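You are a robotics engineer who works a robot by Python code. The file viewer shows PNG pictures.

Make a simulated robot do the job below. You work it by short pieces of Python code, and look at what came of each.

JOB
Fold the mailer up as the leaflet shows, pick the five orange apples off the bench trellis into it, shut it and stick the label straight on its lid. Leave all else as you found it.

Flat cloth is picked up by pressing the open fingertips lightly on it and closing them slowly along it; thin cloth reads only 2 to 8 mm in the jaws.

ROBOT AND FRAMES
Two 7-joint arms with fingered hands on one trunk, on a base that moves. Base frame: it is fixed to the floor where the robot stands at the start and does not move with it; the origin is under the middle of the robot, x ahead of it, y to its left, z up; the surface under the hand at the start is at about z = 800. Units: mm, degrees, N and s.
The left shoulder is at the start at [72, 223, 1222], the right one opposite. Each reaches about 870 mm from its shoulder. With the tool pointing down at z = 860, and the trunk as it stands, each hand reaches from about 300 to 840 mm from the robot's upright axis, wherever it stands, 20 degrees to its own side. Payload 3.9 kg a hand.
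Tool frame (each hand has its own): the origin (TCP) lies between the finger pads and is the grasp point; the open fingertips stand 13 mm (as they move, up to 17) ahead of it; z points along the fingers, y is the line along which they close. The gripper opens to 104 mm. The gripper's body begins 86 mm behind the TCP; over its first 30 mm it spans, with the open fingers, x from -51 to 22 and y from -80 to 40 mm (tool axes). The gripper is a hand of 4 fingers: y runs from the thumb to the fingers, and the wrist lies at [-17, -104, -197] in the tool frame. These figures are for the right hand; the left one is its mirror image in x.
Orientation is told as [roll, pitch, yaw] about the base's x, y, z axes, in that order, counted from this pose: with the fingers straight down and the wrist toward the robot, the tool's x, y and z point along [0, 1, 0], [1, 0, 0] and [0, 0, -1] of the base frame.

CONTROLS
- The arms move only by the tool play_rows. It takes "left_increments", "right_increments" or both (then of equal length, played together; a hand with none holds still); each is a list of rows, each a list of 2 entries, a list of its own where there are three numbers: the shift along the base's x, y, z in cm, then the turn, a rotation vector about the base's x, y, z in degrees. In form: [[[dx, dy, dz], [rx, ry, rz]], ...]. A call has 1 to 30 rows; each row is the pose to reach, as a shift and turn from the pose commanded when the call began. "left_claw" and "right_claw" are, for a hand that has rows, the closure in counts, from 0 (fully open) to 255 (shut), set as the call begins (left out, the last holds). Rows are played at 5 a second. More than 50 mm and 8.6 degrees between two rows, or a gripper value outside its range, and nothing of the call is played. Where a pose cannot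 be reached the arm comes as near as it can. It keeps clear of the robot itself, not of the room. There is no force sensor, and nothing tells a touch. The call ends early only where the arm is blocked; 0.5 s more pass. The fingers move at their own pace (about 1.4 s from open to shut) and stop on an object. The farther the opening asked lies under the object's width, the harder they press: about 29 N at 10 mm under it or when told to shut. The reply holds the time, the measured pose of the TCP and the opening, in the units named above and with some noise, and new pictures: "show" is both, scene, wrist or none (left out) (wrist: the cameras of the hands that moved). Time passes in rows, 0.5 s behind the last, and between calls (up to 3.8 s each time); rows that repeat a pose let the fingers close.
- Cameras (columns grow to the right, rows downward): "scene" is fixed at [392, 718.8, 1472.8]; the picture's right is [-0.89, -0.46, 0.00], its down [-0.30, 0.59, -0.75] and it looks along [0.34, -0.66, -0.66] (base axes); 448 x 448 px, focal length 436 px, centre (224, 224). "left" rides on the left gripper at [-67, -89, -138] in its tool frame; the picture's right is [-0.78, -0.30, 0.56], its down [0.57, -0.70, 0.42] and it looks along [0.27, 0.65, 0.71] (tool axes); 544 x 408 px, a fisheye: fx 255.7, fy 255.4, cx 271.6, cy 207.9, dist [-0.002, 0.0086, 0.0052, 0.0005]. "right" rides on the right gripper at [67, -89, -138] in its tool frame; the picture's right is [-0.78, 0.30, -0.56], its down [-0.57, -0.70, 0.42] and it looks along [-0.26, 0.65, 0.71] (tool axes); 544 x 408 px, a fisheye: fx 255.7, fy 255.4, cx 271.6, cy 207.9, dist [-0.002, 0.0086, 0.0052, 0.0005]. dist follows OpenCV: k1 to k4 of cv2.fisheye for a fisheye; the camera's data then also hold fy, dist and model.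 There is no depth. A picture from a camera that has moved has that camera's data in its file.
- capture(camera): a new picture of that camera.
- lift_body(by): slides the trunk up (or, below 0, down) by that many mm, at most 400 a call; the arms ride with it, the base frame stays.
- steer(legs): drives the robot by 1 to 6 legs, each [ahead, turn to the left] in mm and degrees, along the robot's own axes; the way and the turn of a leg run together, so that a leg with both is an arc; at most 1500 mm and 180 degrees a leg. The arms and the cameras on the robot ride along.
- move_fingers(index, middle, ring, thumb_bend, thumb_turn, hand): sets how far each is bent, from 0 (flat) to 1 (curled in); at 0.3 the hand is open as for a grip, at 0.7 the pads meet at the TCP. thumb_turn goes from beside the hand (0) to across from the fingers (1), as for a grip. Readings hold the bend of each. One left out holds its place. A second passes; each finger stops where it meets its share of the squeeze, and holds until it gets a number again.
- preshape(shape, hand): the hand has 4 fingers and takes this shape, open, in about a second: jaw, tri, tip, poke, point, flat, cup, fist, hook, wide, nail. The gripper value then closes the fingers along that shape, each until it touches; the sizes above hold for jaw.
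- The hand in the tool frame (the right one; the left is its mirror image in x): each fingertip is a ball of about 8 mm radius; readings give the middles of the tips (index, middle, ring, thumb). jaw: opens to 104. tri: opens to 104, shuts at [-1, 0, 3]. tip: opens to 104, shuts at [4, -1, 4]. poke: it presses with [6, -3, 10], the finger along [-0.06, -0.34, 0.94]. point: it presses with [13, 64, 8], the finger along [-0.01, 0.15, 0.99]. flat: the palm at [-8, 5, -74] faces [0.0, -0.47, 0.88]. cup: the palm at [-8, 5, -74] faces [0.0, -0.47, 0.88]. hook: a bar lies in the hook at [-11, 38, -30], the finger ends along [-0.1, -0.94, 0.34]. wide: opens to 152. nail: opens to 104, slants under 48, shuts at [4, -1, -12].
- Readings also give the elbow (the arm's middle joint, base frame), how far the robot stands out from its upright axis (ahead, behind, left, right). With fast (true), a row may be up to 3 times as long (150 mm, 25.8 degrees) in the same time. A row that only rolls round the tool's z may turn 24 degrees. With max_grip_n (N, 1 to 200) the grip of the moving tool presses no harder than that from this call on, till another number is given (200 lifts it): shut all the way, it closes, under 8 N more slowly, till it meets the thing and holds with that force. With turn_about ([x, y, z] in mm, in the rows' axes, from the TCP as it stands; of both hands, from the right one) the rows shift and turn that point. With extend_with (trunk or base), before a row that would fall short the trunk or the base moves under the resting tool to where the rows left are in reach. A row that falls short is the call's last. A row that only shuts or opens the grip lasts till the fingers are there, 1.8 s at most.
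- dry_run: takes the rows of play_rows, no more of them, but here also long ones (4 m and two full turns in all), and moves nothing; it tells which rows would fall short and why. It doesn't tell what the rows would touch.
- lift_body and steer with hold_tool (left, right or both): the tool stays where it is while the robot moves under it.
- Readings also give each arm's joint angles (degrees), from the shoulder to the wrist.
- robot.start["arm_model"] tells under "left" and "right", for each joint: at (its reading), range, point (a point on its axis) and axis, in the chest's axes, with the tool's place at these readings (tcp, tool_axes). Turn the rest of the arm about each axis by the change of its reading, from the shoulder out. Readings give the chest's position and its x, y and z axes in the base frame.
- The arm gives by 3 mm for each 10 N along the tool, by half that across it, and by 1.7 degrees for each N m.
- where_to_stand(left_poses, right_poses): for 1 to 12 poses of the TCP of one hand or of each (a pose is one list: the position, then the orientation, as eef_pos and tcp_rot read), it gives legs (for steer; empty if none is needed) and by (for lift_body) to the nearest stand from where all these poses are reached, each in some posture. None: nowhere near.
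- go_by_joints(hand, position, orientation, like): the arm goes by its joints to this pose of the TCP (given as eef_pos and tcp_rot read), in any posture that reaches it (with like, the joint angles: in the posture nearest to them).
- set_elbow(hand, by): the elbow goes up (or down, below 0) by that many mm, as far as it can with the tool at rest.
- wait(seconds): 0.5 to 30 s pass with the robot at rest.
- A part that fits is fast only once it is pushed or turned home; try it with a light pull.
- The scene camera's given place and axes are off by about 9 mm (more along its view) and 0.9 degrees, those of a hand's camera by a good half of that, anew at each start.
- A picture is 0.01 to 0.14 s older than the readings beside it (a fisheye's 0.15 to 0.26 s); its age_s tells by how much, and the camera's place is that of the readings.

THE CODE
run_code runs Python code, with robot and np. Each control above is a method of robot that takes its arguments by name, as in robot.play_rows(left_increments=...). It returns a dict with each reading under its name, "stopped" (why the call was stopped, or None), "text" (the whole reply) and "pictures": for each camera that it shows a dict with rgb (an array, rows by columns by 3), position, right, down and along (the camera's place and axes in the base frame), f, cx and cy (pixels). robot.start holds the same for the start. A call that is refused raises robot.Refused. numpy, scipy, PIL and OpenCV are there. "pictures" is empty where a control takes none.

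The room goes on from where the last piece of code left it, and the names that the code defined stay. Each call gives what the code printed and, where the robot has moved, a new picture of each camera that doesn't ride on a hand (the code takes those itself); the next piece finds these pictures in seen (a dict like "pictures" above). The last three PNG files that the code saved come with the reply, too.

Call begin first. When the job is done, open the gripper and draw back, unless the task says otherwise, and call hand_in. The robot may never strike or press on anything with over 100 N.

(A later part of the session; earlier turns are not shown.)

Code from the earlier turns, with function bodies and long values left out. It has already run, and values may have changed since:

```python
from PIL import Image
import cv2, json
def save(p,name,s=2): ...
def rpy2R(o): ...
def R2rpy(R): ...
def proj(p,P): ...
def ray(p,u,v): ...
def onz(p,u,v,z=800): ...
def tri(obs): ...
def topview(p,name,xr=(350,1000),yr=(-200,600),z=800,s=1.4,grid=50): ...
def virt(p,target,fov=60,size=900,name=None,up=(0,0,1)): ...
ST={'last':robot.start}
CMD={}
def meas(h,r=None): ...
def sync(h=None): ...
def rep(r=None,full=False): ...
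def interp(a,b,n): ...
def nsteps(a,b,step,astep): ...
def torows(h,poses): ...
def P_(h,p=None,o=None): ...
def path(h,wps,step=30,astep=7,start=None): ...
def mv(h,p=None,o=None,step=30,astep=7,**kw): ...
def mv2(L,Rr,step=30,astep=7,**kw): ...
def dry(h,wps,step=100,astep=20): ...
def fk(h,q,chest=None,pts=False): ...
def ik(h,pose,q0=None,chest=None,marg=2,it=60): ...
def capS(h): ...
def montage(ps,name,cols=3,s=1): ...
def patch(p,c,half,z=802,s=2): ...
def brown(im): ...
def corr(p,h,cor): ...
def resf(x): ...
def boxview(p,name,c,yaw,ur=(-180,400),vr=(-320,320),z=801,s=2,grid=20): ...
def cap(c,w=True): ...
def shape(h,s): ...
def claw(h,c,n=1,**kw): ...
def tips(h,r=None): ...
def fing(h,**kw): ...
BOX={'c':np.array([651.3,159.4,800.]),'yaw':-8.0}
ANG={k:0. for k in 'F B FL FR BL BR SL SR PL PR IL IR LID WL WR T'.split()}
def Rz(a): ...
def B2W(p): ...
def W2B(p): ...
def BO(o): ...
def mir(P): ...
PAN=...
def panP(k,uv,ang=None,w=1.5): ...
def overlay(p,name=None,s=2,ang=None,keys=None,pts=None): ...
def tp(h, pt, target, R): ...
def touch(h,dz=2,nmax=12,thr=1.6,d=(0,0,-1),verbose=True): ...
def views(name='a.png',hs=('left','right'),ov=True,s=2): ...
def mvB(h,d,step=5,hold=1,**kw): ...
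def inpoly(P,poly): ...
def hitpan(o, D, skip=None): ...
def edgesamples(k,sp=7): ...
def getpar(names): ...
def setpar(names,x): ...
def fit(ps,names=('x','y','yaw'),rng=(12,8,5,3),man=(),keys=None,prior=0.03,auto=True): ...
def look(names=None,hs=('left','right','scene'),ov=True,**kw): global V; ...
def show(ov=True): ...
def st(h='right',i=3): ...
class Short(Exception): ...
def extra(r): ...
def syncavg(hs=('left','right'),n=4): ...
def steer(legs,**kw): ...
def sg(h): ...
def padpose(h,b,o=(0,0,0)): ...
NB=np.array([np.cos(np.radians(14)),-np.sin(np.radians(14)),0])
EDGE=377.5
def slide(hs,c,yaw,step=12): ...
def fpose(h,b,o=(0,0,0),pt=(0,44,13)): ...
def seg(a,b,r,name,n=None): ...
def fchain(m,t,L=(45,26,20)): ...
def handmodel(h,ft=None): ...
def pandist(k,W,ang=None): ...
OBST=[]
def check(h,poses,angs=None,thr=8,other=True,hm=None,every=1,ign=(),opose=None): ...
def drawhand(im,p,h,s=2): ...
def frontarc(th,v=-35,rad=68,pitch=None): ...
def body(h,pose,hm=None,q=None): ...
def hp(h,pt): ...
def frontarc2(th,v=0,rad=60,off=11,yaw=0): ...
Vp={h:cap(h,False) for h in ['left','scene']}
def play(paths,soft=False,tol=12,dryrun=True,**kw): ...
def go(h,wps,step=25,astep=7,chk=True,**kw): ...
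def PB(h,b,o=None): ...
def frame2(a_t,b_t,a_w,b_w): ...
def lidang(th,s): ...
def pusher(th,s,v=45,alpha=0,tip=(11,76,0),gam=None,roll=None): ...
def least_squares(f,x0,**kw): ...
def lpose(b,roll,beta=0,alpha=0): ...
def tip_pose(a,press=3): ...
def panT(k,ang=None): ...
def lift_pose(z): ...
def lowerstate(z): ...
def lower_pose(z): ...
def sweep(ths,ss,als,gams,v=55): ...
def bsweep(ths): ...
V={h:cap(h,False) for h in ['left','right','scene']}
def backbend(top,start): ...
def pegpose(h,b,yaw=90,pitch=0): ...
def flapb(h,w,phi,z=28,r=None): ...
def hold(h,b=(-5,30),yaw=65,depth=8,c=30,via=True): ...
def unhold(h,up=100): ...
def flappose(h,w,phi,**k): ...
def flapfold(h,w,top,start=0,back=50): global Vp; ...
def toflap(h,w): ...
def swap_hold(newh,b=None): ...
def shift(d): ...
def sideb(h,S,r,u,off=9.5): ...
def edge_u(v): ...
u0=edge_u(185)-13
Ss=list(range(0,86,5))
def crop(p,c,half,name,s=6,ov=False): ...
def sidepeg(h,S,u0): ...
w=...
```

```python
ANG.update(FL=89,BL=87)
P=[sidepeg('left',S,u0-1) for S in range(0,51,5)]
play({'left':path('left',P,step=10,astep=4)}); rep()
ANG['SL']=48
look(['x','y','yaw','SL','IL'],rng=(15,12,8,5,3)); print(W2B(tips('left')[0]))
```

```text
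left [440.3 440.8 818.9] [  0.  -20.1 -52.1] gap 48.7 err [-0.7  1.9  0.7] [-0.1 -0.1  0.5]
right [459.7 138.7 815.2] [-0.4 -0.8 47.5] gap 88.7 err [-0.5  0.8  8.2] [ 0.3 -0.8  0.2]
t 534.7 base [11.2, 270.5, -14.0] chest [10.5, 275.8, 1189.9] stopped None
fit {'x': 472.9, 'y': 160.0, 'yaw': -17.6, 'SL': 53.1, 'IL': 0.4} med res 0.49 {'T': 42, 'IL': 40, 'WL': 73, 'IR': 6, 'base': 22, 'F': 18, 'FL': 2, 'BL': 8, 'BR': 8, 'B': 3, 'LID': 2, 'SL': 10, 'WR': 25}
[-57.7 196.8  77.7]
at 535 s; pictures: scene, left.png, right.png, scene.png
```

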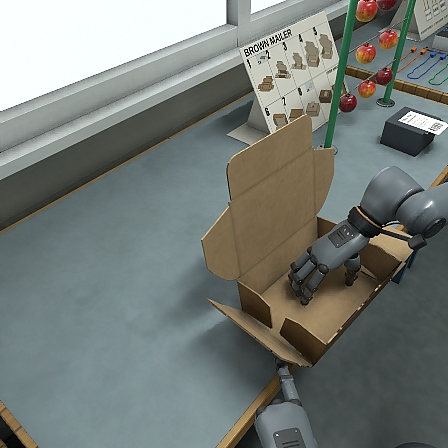

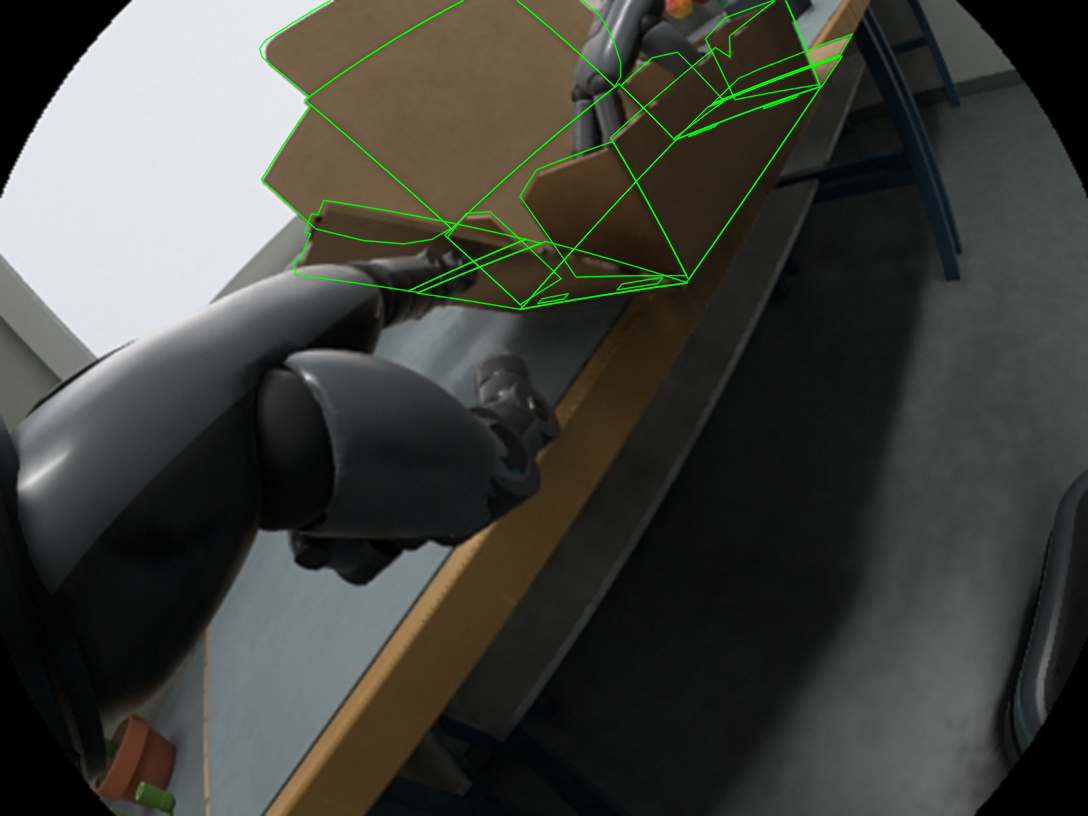

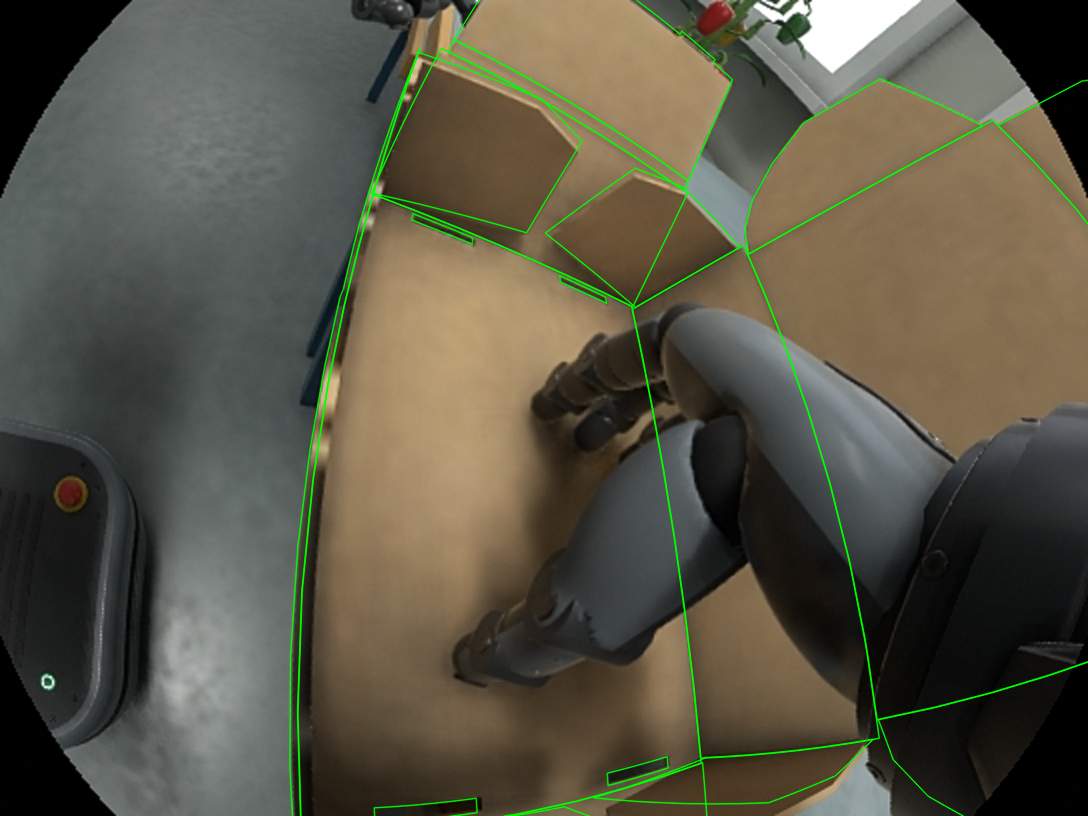

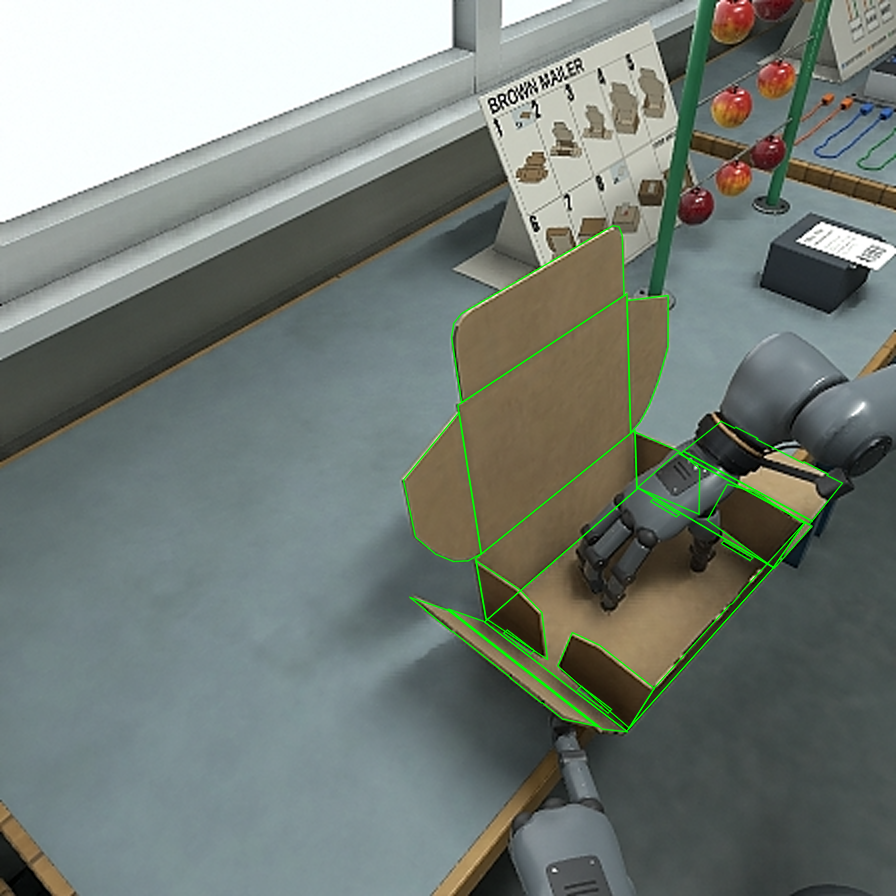

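```python
import inspect
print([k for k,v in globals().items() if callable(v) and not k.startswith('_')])
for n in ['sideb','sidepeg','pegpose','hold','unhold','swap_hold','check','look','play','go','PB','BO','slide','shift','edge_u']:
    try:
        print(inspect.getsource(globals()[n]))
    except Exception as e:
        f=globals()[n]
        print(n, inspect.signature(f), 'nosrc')
print(BOX, ANG, u0)
rep(full=True)
```

```text
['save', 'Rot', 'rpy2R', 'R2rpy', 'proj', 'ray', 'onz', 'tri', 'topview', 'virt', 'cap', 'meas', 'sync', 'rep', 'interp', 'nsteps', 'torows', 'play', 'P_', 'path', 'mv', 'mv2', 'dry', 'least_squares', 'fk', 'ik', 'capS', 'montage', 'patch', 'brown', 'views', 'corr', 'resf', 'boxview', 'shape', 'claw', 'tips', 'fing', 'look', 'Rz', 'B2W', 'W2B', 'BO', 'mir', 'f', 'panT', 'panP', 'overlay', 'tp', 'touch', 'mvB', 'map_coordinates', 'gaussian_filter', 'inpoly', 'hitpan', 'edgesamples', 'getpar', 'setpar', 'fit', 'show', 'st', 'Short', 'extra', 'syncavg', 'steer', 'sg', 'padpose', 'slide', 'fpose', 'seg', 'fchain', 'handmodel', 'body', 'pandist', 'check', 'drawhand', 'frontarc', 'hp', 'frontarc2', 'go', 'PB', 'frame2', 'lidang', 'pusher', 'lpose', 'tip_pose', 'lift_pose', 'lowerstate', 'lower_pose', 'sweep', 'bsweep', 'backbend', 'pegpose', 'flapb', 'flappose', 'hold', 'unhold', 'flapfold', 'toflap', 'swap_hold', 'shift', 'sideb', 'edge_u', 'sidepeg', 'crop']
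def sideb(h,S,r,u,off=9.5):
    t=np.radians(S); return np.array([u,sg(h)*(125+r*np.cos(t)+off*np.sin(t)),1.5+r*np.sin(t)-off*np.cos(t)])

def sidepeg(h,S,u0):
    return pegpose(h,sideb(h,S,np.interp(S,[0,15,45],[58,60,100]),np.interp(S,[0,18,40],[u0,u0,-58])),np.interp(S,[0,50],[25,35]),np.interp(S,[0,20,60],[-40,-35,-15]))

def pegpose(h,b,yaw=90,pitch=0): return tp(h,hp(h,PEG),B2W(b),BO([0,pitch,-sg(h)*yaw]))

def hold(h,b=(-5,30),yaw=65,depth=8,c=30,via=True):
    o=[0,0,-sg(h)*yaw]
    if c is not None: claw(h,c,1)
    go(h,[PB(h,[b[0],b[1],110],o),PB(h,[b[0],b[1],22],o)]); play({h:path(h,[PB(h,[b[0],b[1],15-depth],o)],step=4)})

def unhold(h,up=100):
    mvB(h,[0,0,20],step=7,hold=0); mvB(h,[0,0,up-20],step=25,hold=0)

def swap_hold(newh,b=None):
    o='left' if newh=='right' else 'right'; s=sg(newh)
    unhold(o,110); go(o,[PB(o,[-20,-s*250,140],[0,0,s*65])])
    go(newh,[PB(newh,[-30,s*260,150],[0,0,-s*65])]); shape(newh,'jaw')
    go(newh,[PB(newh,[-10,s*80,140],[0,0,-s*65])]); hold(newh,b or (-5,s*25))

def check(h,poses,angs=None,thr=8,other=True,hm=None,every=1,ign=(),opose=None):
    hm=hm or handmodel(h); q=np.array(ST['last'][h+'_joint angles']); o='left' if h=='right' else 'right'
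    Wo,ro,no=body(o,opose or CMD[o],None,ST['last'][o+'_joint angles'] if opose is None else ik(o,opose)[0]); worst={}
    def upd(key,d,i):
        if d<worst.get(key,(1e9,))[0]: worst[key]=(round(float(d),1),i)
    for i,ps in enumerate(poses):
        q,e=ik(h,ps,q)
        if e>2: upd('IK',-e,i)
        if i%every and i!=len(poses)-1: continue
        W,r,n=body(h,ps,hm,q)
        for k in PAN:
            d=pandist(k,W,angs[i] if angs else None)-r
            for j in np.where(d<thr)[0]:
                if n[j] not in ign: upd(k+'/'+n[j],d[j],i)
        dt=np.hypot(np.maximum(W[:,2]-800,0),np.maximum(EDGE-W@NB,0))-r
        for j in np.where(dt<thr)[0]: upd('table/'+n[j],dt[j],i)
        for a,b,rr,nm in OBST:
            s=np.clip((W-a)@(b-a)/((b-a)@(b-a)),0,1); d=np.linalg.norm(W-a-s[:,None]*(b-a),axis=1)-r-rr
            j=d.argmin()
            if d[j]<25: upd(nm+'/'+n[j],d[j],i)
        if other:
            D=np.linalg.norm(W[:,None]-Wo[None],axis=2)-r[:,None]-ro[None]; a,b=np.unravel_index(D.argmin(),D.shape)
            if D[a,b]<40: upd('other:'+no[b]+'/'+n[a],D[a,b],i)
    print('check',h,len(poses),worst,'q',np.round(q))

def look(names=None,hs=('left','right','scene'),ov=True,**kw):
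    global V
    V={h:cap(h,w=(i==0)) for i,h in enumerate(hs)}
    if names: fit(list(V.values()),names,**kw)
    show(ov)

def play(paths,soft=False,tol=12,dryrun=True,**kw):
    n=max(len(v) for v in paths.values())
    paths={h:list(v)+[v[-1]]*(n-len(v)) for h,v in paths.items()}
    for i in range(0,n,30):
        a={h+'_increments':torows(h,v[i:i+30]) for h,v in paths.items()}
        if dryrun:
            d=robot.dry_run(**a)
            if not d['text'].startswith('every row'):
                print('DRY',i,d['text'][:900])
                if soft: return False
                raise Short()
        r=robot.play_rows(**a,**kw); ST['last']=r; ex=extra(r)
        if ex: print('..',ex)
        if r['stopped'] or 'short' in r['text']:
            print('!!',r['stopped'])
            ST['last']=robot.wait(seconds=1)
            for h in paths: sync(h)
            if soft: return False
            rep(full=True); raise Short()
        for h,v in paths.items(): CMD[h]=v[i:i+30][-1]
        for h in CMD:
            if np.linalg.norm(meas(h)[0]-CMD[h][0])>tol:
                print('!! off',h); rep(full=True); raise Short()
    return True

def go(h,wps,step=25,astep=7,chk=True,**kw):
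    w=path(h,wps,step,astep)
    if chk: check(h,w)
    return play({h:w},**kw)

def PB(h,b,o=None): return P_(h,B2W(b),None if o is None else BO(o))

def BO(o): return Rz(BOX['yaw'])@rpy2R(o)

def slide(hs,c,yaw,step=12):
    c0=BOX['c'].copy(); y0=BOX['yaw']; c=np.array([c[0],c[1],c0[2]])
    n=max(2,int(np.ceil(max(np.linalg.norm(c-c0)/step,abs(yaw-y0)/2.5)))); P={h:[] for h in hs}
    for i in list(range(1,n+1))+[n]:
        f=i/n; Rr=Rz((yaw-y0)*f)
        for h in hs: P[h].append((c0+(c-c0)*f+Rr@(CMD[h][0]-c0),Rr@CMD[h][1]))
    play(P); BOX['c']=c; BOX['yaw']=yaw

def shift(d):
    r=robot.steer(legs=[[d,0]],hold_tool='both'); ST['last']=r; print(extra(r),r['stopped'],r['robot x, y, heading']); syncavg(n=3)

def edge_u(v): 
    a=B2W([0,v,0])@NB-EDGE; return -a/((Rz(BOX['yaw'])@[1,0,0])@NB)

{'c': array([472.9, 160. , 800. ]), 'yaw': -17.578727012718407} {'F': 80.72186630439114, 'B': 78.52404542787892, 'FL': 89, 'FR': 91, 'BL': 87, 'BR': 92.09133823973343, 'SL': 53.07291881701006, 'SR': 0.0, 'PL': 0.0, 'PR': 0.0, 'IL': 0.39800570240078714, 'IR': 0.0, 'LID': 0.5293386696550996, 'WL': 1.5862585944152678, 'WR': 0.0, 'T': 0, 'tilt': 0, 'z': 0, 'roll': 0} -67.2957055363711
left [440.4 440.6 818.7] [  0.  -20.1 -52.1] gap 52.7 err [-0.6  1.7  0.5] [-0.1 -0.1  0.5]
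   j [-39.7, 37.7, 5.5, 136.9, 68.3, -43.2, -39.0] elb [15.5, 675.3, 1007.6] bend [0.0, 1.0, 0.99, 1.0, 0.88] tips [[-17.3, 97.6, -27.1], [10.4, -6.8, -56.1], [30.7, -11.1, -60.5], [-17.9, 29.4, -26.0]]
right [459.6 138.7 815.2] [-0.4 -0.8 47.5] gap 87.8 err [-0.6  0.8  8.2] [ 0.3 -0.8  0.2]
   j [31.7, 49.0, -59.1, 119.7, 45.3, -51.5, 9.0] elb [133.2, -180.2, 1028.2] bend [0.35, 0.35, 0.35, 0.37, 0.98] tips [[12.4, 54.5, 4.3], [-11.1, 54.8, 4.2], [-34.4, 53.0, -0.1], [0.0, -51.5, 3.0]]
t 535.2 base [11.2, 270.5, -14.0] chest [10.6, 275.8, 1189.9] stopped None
at 535 s; pictures: none, as the robot has not moved
```

```python
print(PAN); print(OBST)
look(ov=False)
```

```text
{'base': (None, None, None, [(-81.5, -125), (81.5, -125), (81.5, 125), (-81.5, 125)]), 'F': ('base', (-81.5, 0), (0, 1), [(-81.5, 122.5), (-160, 122.5), (-160, 11), (-150, 0), (-160, -11), (-160, -122.5), (-81.5, -122.5)]), 'B': ('base', (81.5, 0), (0, -1), [(81.5, 122.5), (159.5, 122.5), (159.5, -122.5), (81.5, -122.5)]), 'LID': ('B', (159.5, 0), (0, -1), [(159.5, 115), (318, 115), (318, -115), (159.5, -115)]), 'T': ('LID', (318, 0), (0, -1), [(318, 110.5), (377, 110.5), (387, 106), (391, 97), (391, -97), (387, -106), (377, -110.5), (318, -110.5)]), 'FL': ('F', (0, 122.5), (1, 0), [(-84, 122.5), (-84, 201), (-143, 201), (-155, 176), (-158, 122.5)]), 'BL': ('B', (0, 122.5), (1, 0), [(84, 122.5), (84, 201), (142, 201), (154, 176), (157, 122.5)]), 'SL': ('base', (0, 125), (1, 0), [(-82.5, 125), (-82.5, 204), (82.5, 204), (82.5, 125)]), 'PL': ('SL', (0, 204), (1, 0), [(-79, 204), (-79, 211), (79, 211), (79, 204)]), 'IL': ('PL', (0, 211), (1, 0), [(-79, 211), (-76, 287.5), (-58, 287.5), (-58, 290), (-29, 290), (-29, 287.5), (29, 287.5), (29, 290), (58, 290), (58, 287.5), (76, 287.5), (79, 211)]), 'WL':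 ('LID', (0, 115), (1, 0), [(160, 115), (164, 132), (176, 149), (198, 167), (229, 184), (287, 184), (311, 115)]), 'FR': ('F', (0, -122.5), (-1, 0), [(-84, -122.5), (-84, -201), (-143, -201), (-155, -176), (-158, -122.5)]), 'BR': ('B', (0, -122.5), (-1, 0), [(84, -122.5), (84, -201), (142, -201), (154, -176), (157, -122.5)]), 'SR': ('base', (0, -125), (-1, 0), [(-82.5, -125), (-82.5, -204), (82.5, -204), (82.5, -125)]), 'PR': ('SR', (0, -204), (-1, 0), [(-79, -204), (-79, -211), (79, -211), (79, -204)]), 'IR': ('PR', (0, -211), (-1, 0), [(-79, -211), (-76, -287.5), (-58, -287.5), (-58, -290), (-29, -290), (-29, -287.5), (29, -287.5), (29, -290), (58, -290), (58, -287.5), (76, -287.5), (79, -211)]), 'WR': ('LID', (0, -115), (-1, 0), [(160, -115), (164, -132), (176, -149), (198, -167), (229, -184), (287, -184), (311, -115)])}
[(array([ 608., -366.,  800.]), array([ 608., -366., 1200.]), 12, 'post'), (array([ 720., -280.,  800.]), array([ 882., -321., 1058.]), 5, 'leaf'), (array([ 720., -280.,  800.]), array([ 905., -320.,  800.]), 5, 'leaf'), (array([685., 740., 760.]), array([ 685.,  740., 1100.]), 60, 'seedling'), (array([1000.,  750.,  760.]), array([1000.,  750., 1200.]), 130, 'pepper')]
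at 536 s; pictures: scene, left.png, right.png, scene.png
```

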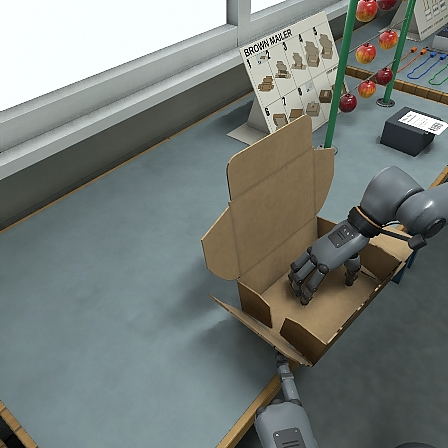

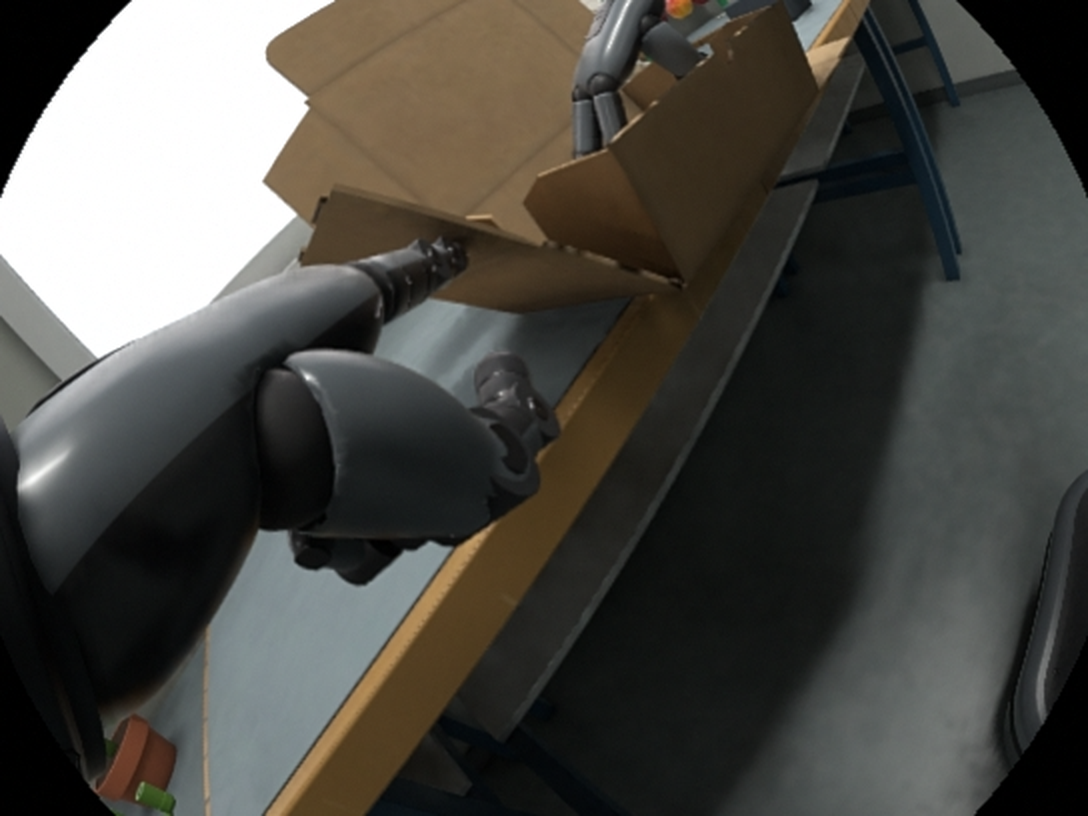

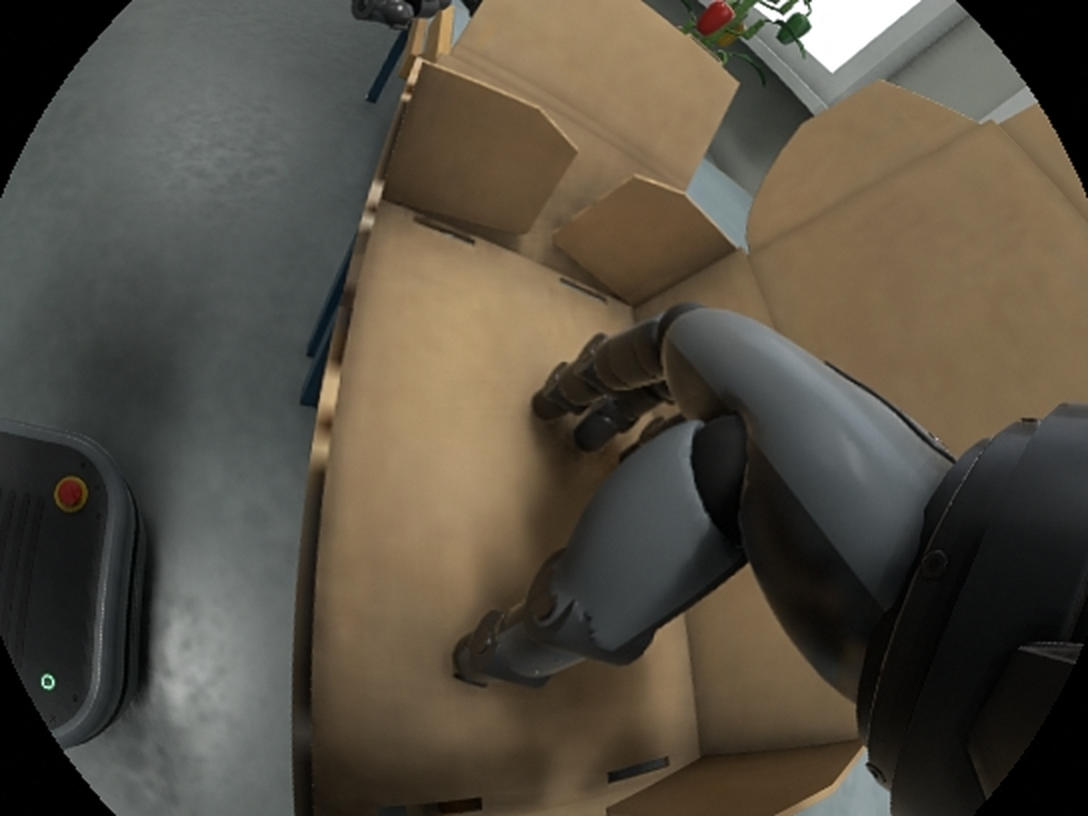

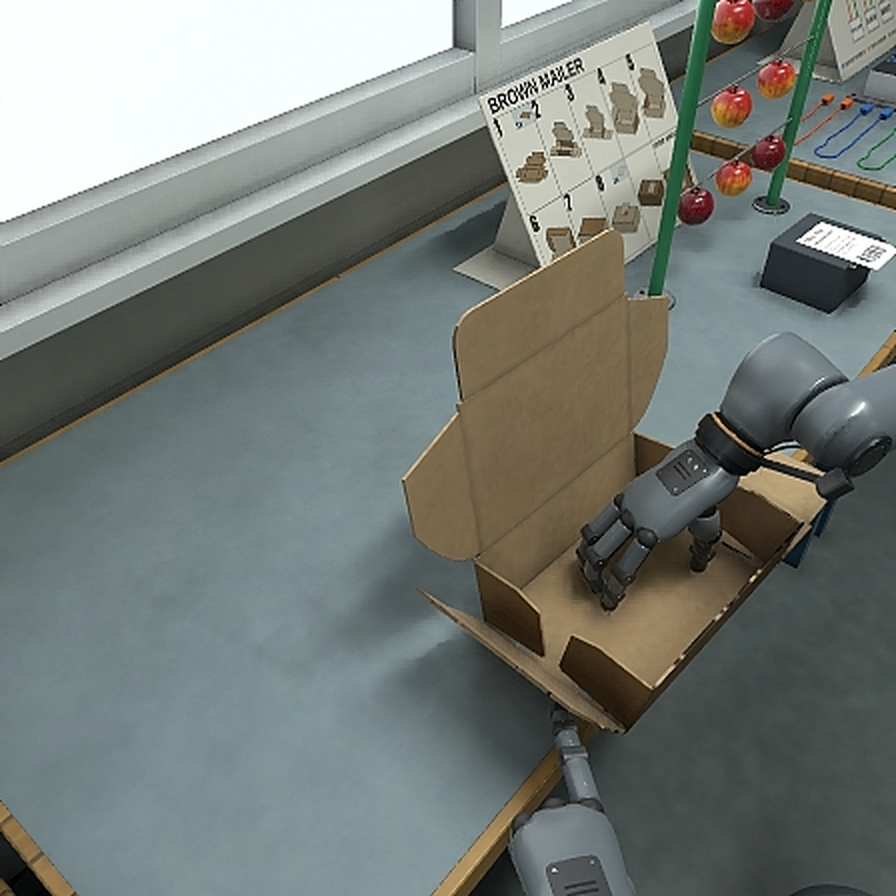

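```python
Ss=list(np.arange(54,87,4))
poses=[sidepeg('left',S,u0-1) for S in Ss]
angs=[dict(ANG,SL=S+2) for S in Ss]
check('left',poses,angs)
play({'left':poses+[poses[-1]]})
ANG['SL']=88
look(['SL','IL'],rng=8)
rep()
```

```text
check left 9 {'IL/index1': (4.1, 0), 'IL/index2': (-4.6, 0), 'IL/index3': (-4.4, 0), 'IL/indextip': (-4.8, 0)} q [-38.  80. -14. 142.  17. -16.  33.]
Traceback (most recent call last):
  File "code82", line 7, in <module>
    look(['SL','IL'],rng=8)
    ~~~~^^^^^^^^^^^^^^^^^^^
  File "code21", line 74, in look
    if names: fit(list(V.values()),names,**kw)
              ~~~^^^^^^^^^^^^^^^^^^^^^^^^^^^^^
  File "code21", line 42, in fit
    for rg in rng:
              ^^^
TypeError: 'int' object is not iterable
at 540 s; pictures: scene
```

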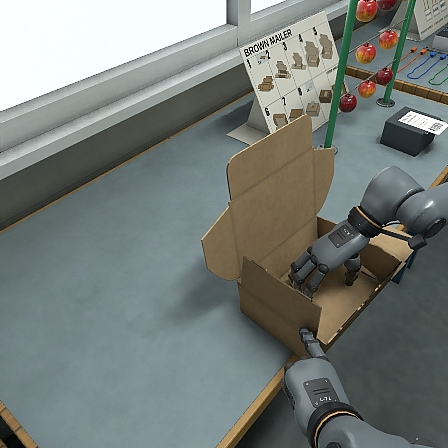

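```python
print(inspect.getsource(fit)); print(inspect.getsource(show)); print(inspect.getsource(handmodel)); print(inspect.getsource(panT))
fit(list(V.values()),['SL','IL'],rng=(8,4))
show(True); rep()
```

```text
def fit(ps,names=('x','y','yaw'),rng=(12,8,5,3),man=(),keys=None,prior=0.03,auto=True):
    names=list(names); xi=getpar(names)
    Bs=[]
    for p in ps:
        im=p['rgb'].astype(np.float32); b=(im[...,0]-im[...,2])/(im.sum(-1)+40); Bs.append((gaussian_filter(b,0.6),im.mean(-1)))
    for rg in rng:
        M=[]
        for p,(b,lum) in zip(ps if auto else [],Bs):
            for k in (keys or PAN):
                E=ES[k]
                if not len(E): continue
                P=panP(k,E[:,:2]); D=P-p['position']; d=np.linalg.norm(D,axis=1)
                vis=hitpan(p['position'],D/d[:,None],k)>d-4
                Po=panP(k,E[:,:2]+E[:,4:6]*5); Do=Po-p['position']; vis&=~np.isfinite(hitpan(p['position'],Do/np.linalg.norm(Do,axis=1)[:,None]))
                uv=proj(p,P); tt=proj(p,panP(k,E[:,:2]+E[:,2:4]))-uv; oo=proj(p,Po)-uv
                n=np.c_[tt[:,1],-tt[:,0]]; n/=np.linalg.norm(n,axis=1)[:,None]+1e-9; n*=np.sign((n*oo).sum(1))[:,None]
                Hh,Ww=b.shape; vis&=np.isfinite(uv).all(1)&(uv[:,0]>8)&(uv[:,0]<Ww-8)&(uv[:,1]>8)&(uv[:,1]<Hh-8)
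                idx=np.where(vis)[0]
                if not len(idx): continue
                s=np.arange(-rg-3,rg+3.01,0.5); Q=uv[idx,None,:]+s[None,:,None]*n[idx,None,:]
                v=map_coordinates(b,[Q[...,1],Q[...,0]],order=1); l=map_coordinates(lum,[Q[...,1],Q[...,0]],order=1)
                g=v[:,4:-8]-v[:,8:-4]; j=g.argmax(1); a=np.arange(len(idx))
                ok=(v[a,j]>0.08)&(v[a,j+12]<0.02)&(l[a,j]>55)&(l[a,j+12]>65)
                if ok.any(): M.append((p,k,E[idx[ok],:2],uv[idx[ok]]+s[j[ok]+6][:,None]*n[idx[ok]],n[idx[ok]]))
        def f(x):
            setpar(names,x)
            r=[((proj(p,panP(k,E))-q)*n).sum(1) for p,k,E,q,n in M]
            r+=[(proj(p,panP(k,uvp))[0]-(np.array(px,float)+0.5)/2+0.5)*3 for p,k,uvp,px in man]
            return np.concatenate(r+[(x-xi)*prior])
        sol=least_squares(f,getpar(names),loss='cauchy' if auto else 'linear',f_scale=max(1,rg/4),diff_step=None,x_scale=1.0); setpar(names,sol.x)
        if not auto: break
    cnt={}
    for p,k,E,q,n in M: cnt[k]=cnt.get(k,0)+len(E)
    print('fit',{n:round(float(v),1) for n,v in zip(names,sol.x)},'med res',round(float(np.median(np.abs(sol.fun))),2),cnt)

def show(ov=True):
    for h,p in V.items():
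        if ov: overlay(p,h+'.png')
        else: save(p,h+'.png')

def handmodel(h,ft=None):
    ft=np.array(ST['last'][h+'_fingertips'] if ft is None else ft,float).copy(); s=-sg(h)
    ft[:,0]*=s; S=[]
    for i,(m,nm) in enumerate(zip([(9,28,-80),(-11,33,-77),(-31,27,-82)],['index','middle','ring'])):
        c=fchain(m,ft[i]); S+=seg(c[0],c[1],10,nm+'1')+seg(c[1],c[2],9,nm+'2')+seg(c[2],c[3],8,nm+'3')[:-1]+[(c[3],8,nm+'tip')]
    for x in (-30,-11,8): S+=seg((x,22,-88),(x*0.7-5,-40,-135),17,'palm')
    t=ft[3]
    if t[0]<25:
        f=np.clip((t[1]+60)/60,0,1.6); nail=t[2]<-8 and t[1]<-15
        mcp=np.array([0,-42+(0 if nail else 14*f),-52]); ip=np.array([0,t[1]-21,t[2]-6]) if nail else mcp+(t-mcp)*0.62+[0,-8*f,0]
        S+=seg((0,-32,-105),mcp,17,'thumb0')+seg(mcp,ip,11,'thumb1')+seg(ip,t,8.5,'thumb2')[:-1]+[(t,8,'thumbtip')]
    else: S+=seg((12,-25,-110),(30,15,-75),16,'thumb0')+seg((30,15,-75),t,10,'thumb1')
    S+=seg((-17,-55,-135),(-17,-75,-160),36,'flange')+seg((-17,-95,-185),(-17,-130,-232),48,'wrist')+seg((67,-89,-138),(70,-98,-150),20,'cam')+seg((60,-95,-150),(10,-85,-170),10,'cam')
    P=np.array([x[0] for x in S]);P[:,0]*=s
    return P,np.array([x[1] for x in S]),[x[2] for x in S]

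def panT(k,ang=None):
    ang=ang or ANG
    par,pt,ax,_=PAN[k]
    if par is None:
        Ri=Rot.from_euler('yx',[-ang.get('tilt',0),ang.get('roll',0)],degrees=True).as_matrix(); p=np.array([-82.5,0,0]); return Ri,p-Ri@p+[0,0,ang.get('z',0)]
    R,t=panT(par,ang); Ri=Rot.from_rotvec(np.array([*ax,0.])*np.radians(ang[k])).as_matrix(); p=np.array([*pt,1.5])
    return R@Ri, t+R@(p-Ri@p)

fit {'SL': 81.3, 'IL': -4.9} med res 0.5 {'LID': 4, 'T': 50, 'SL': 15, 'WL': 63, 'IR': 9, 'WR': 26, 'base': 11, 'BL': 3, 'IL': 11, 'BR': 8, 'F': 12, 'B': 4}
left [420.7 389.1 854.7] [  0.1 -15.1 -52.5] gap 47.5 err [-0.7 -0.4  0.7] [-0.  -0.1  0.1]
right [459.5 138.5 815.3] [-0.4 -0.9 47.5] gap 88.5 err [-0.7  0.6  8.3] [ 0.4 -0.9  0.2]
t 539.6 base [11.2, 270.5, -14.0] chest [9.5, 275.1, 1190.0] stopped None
at 540 s; pictures: left.png, right.png, scene.png
```

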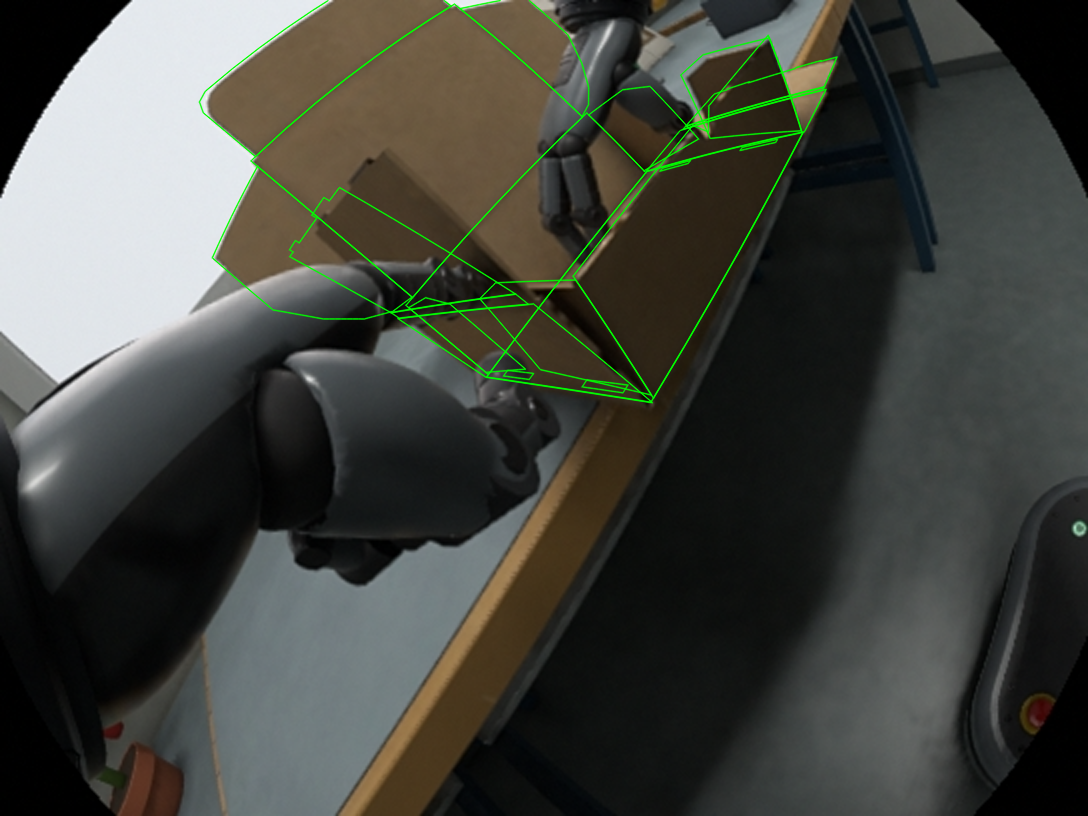

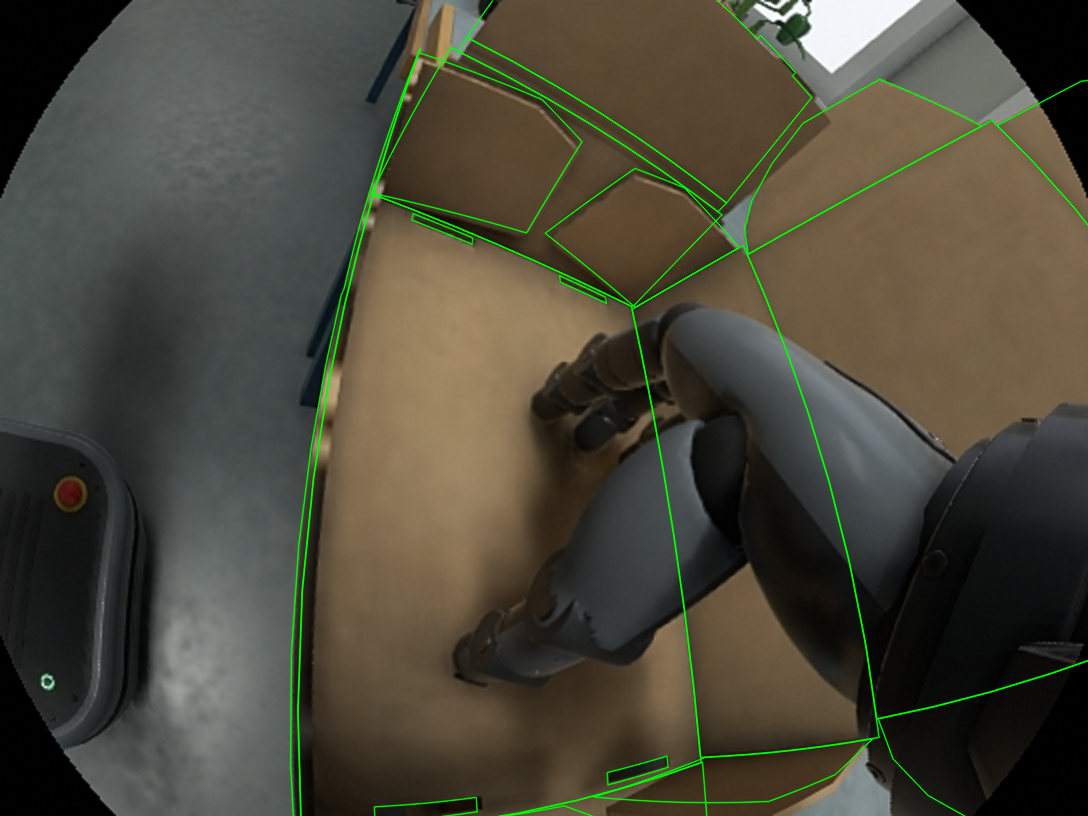

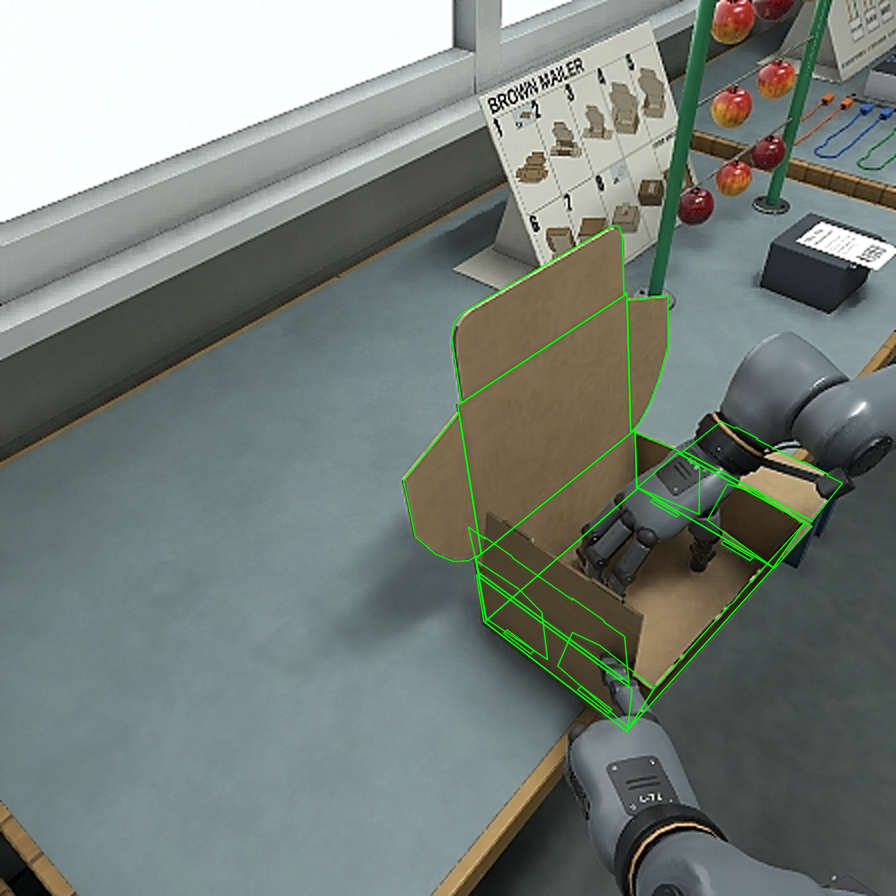

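```python
ANG['SL']=85; ANG['IL']=0
fit([],['SL'],auto=False,man=[(V['left'],'IL',(76,287.5),(386,150)),(V['scene'],'IL',(76,287.5),(487,513)),(V['right'],'IL',(76,287.5),(829,121))])
poses=[sidepeg('left',S,u0-1) for S in [80,72,64,56,48,40,32]]
poses=poses[:5]+[pegpose('left',sideb('left',S,100,-58),35,-20) for S in (40,32,25)]
check('left',poses,[dict(ANG,SL=S) for S in [82,74,66,58,50,45,45,45]])
play({'left':poses+[poses[-1]]})
ANG['SL']=45
look(['SL'],rng=(12,6,3))
```

```text
fit {'SL': 95.0} med res 27.56 {}
check left 8 {'IL/index3': (3.5, 4), 'IL/indextip': (4.5, 0), 'IL/index2': (2.5, 4), 'IL/index1': (7.1, 4)} q [-35.  79. -21. 124.  29.   4.  17.]
fit {'SL': 54.9} med res 0.5 {'T': 36, 'IL': 25, 'WL': 70, 'IR': 6, 'base': 15, 'F': 15, 'LID': 3, 'FL': 3, 'BL': 8, 'BR': 3, 'B': 3, 'SL': 10, 'WR': 25}
at 542 s; pictures: scene, left.png, right.png, scene.png
```

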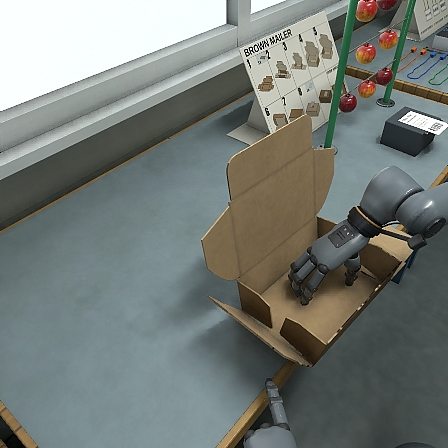

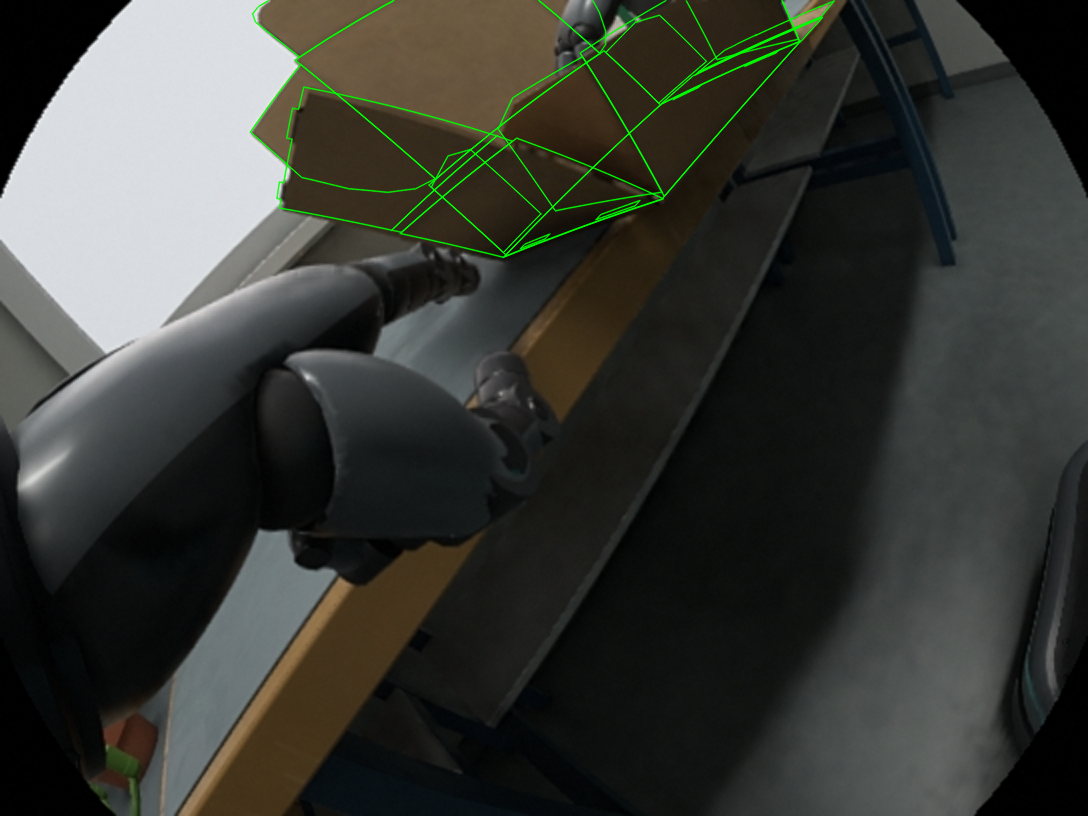

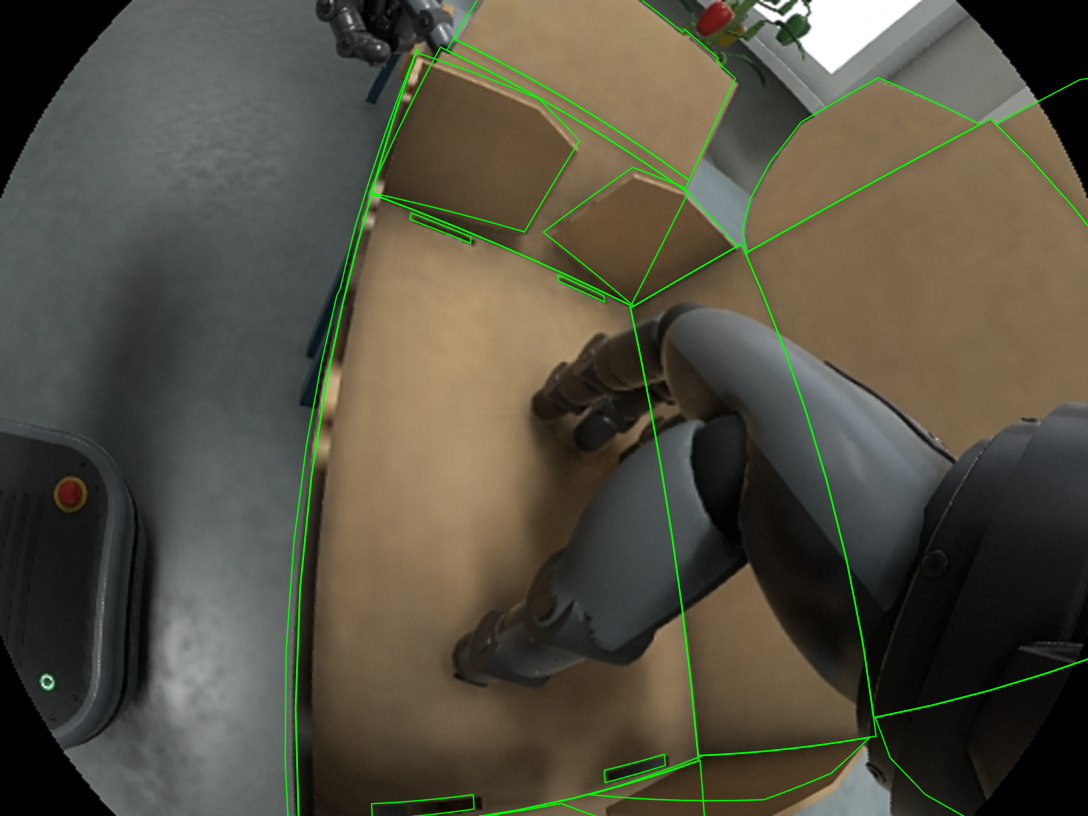

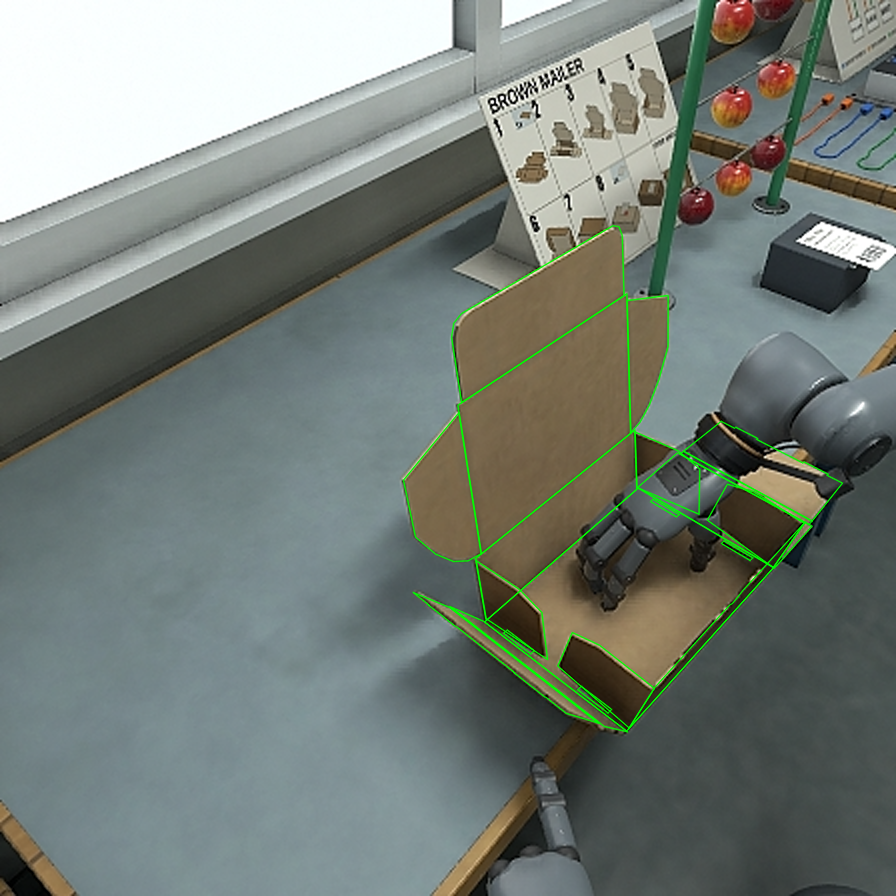

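```python
ANG['SL']=53
print(W2B(CMD['left'][0]))
wl=path('left',[PB('left',[-110,340,110],[0,-15,-45]),PB('left',[-60,330,200],[0,0,-65])],25,7)
check('left',wl)
unhold('right',130)
play({'left':wl})
go('right',[PB('right',[-30,-260,150],[0,0,65])])
shape('left','jaw')
w=path('left',[PB('left',[-10,60,200],[0,0,-65]),PB('left',[-5,25,110],[0,0,-65]),PB('left',[-5,25,22],[0,0,-65])],25,7)
check('left',w)
look(['x','y','yaw'],rng=(5,3))
```

```text
[-114.7  278.9  -18.6]
check left 11 {} q [-61. 108.  42. 102. -36.  56.  99.]
check right 10 {} q [  1. 107. -10. 134. 116. -38. -32.]
check left 19 {'IK': (-111.4, 18), 'base/middletip': (5.4, 18), 'base/thumbtip': (7.8, 18)} q [-64. 145.  42. 132.  81.  -2.  10.]
fit {'x': 473.3, 'y': 160.9, 'yaw': -17.7} med res 0.47 {'base': 24, 'F': 25, 'B': 5, 'T': 99, 'FR': 3, 'BR': 10, 'IR': 51, 'WR': 50, 'BL': 4, 'SL': 3, 'IL': 33, 'WL': 38, 'SR': 22, 'LID': 2}
at 554 s; pictures: scene, left.png, right.png, scene.png
```

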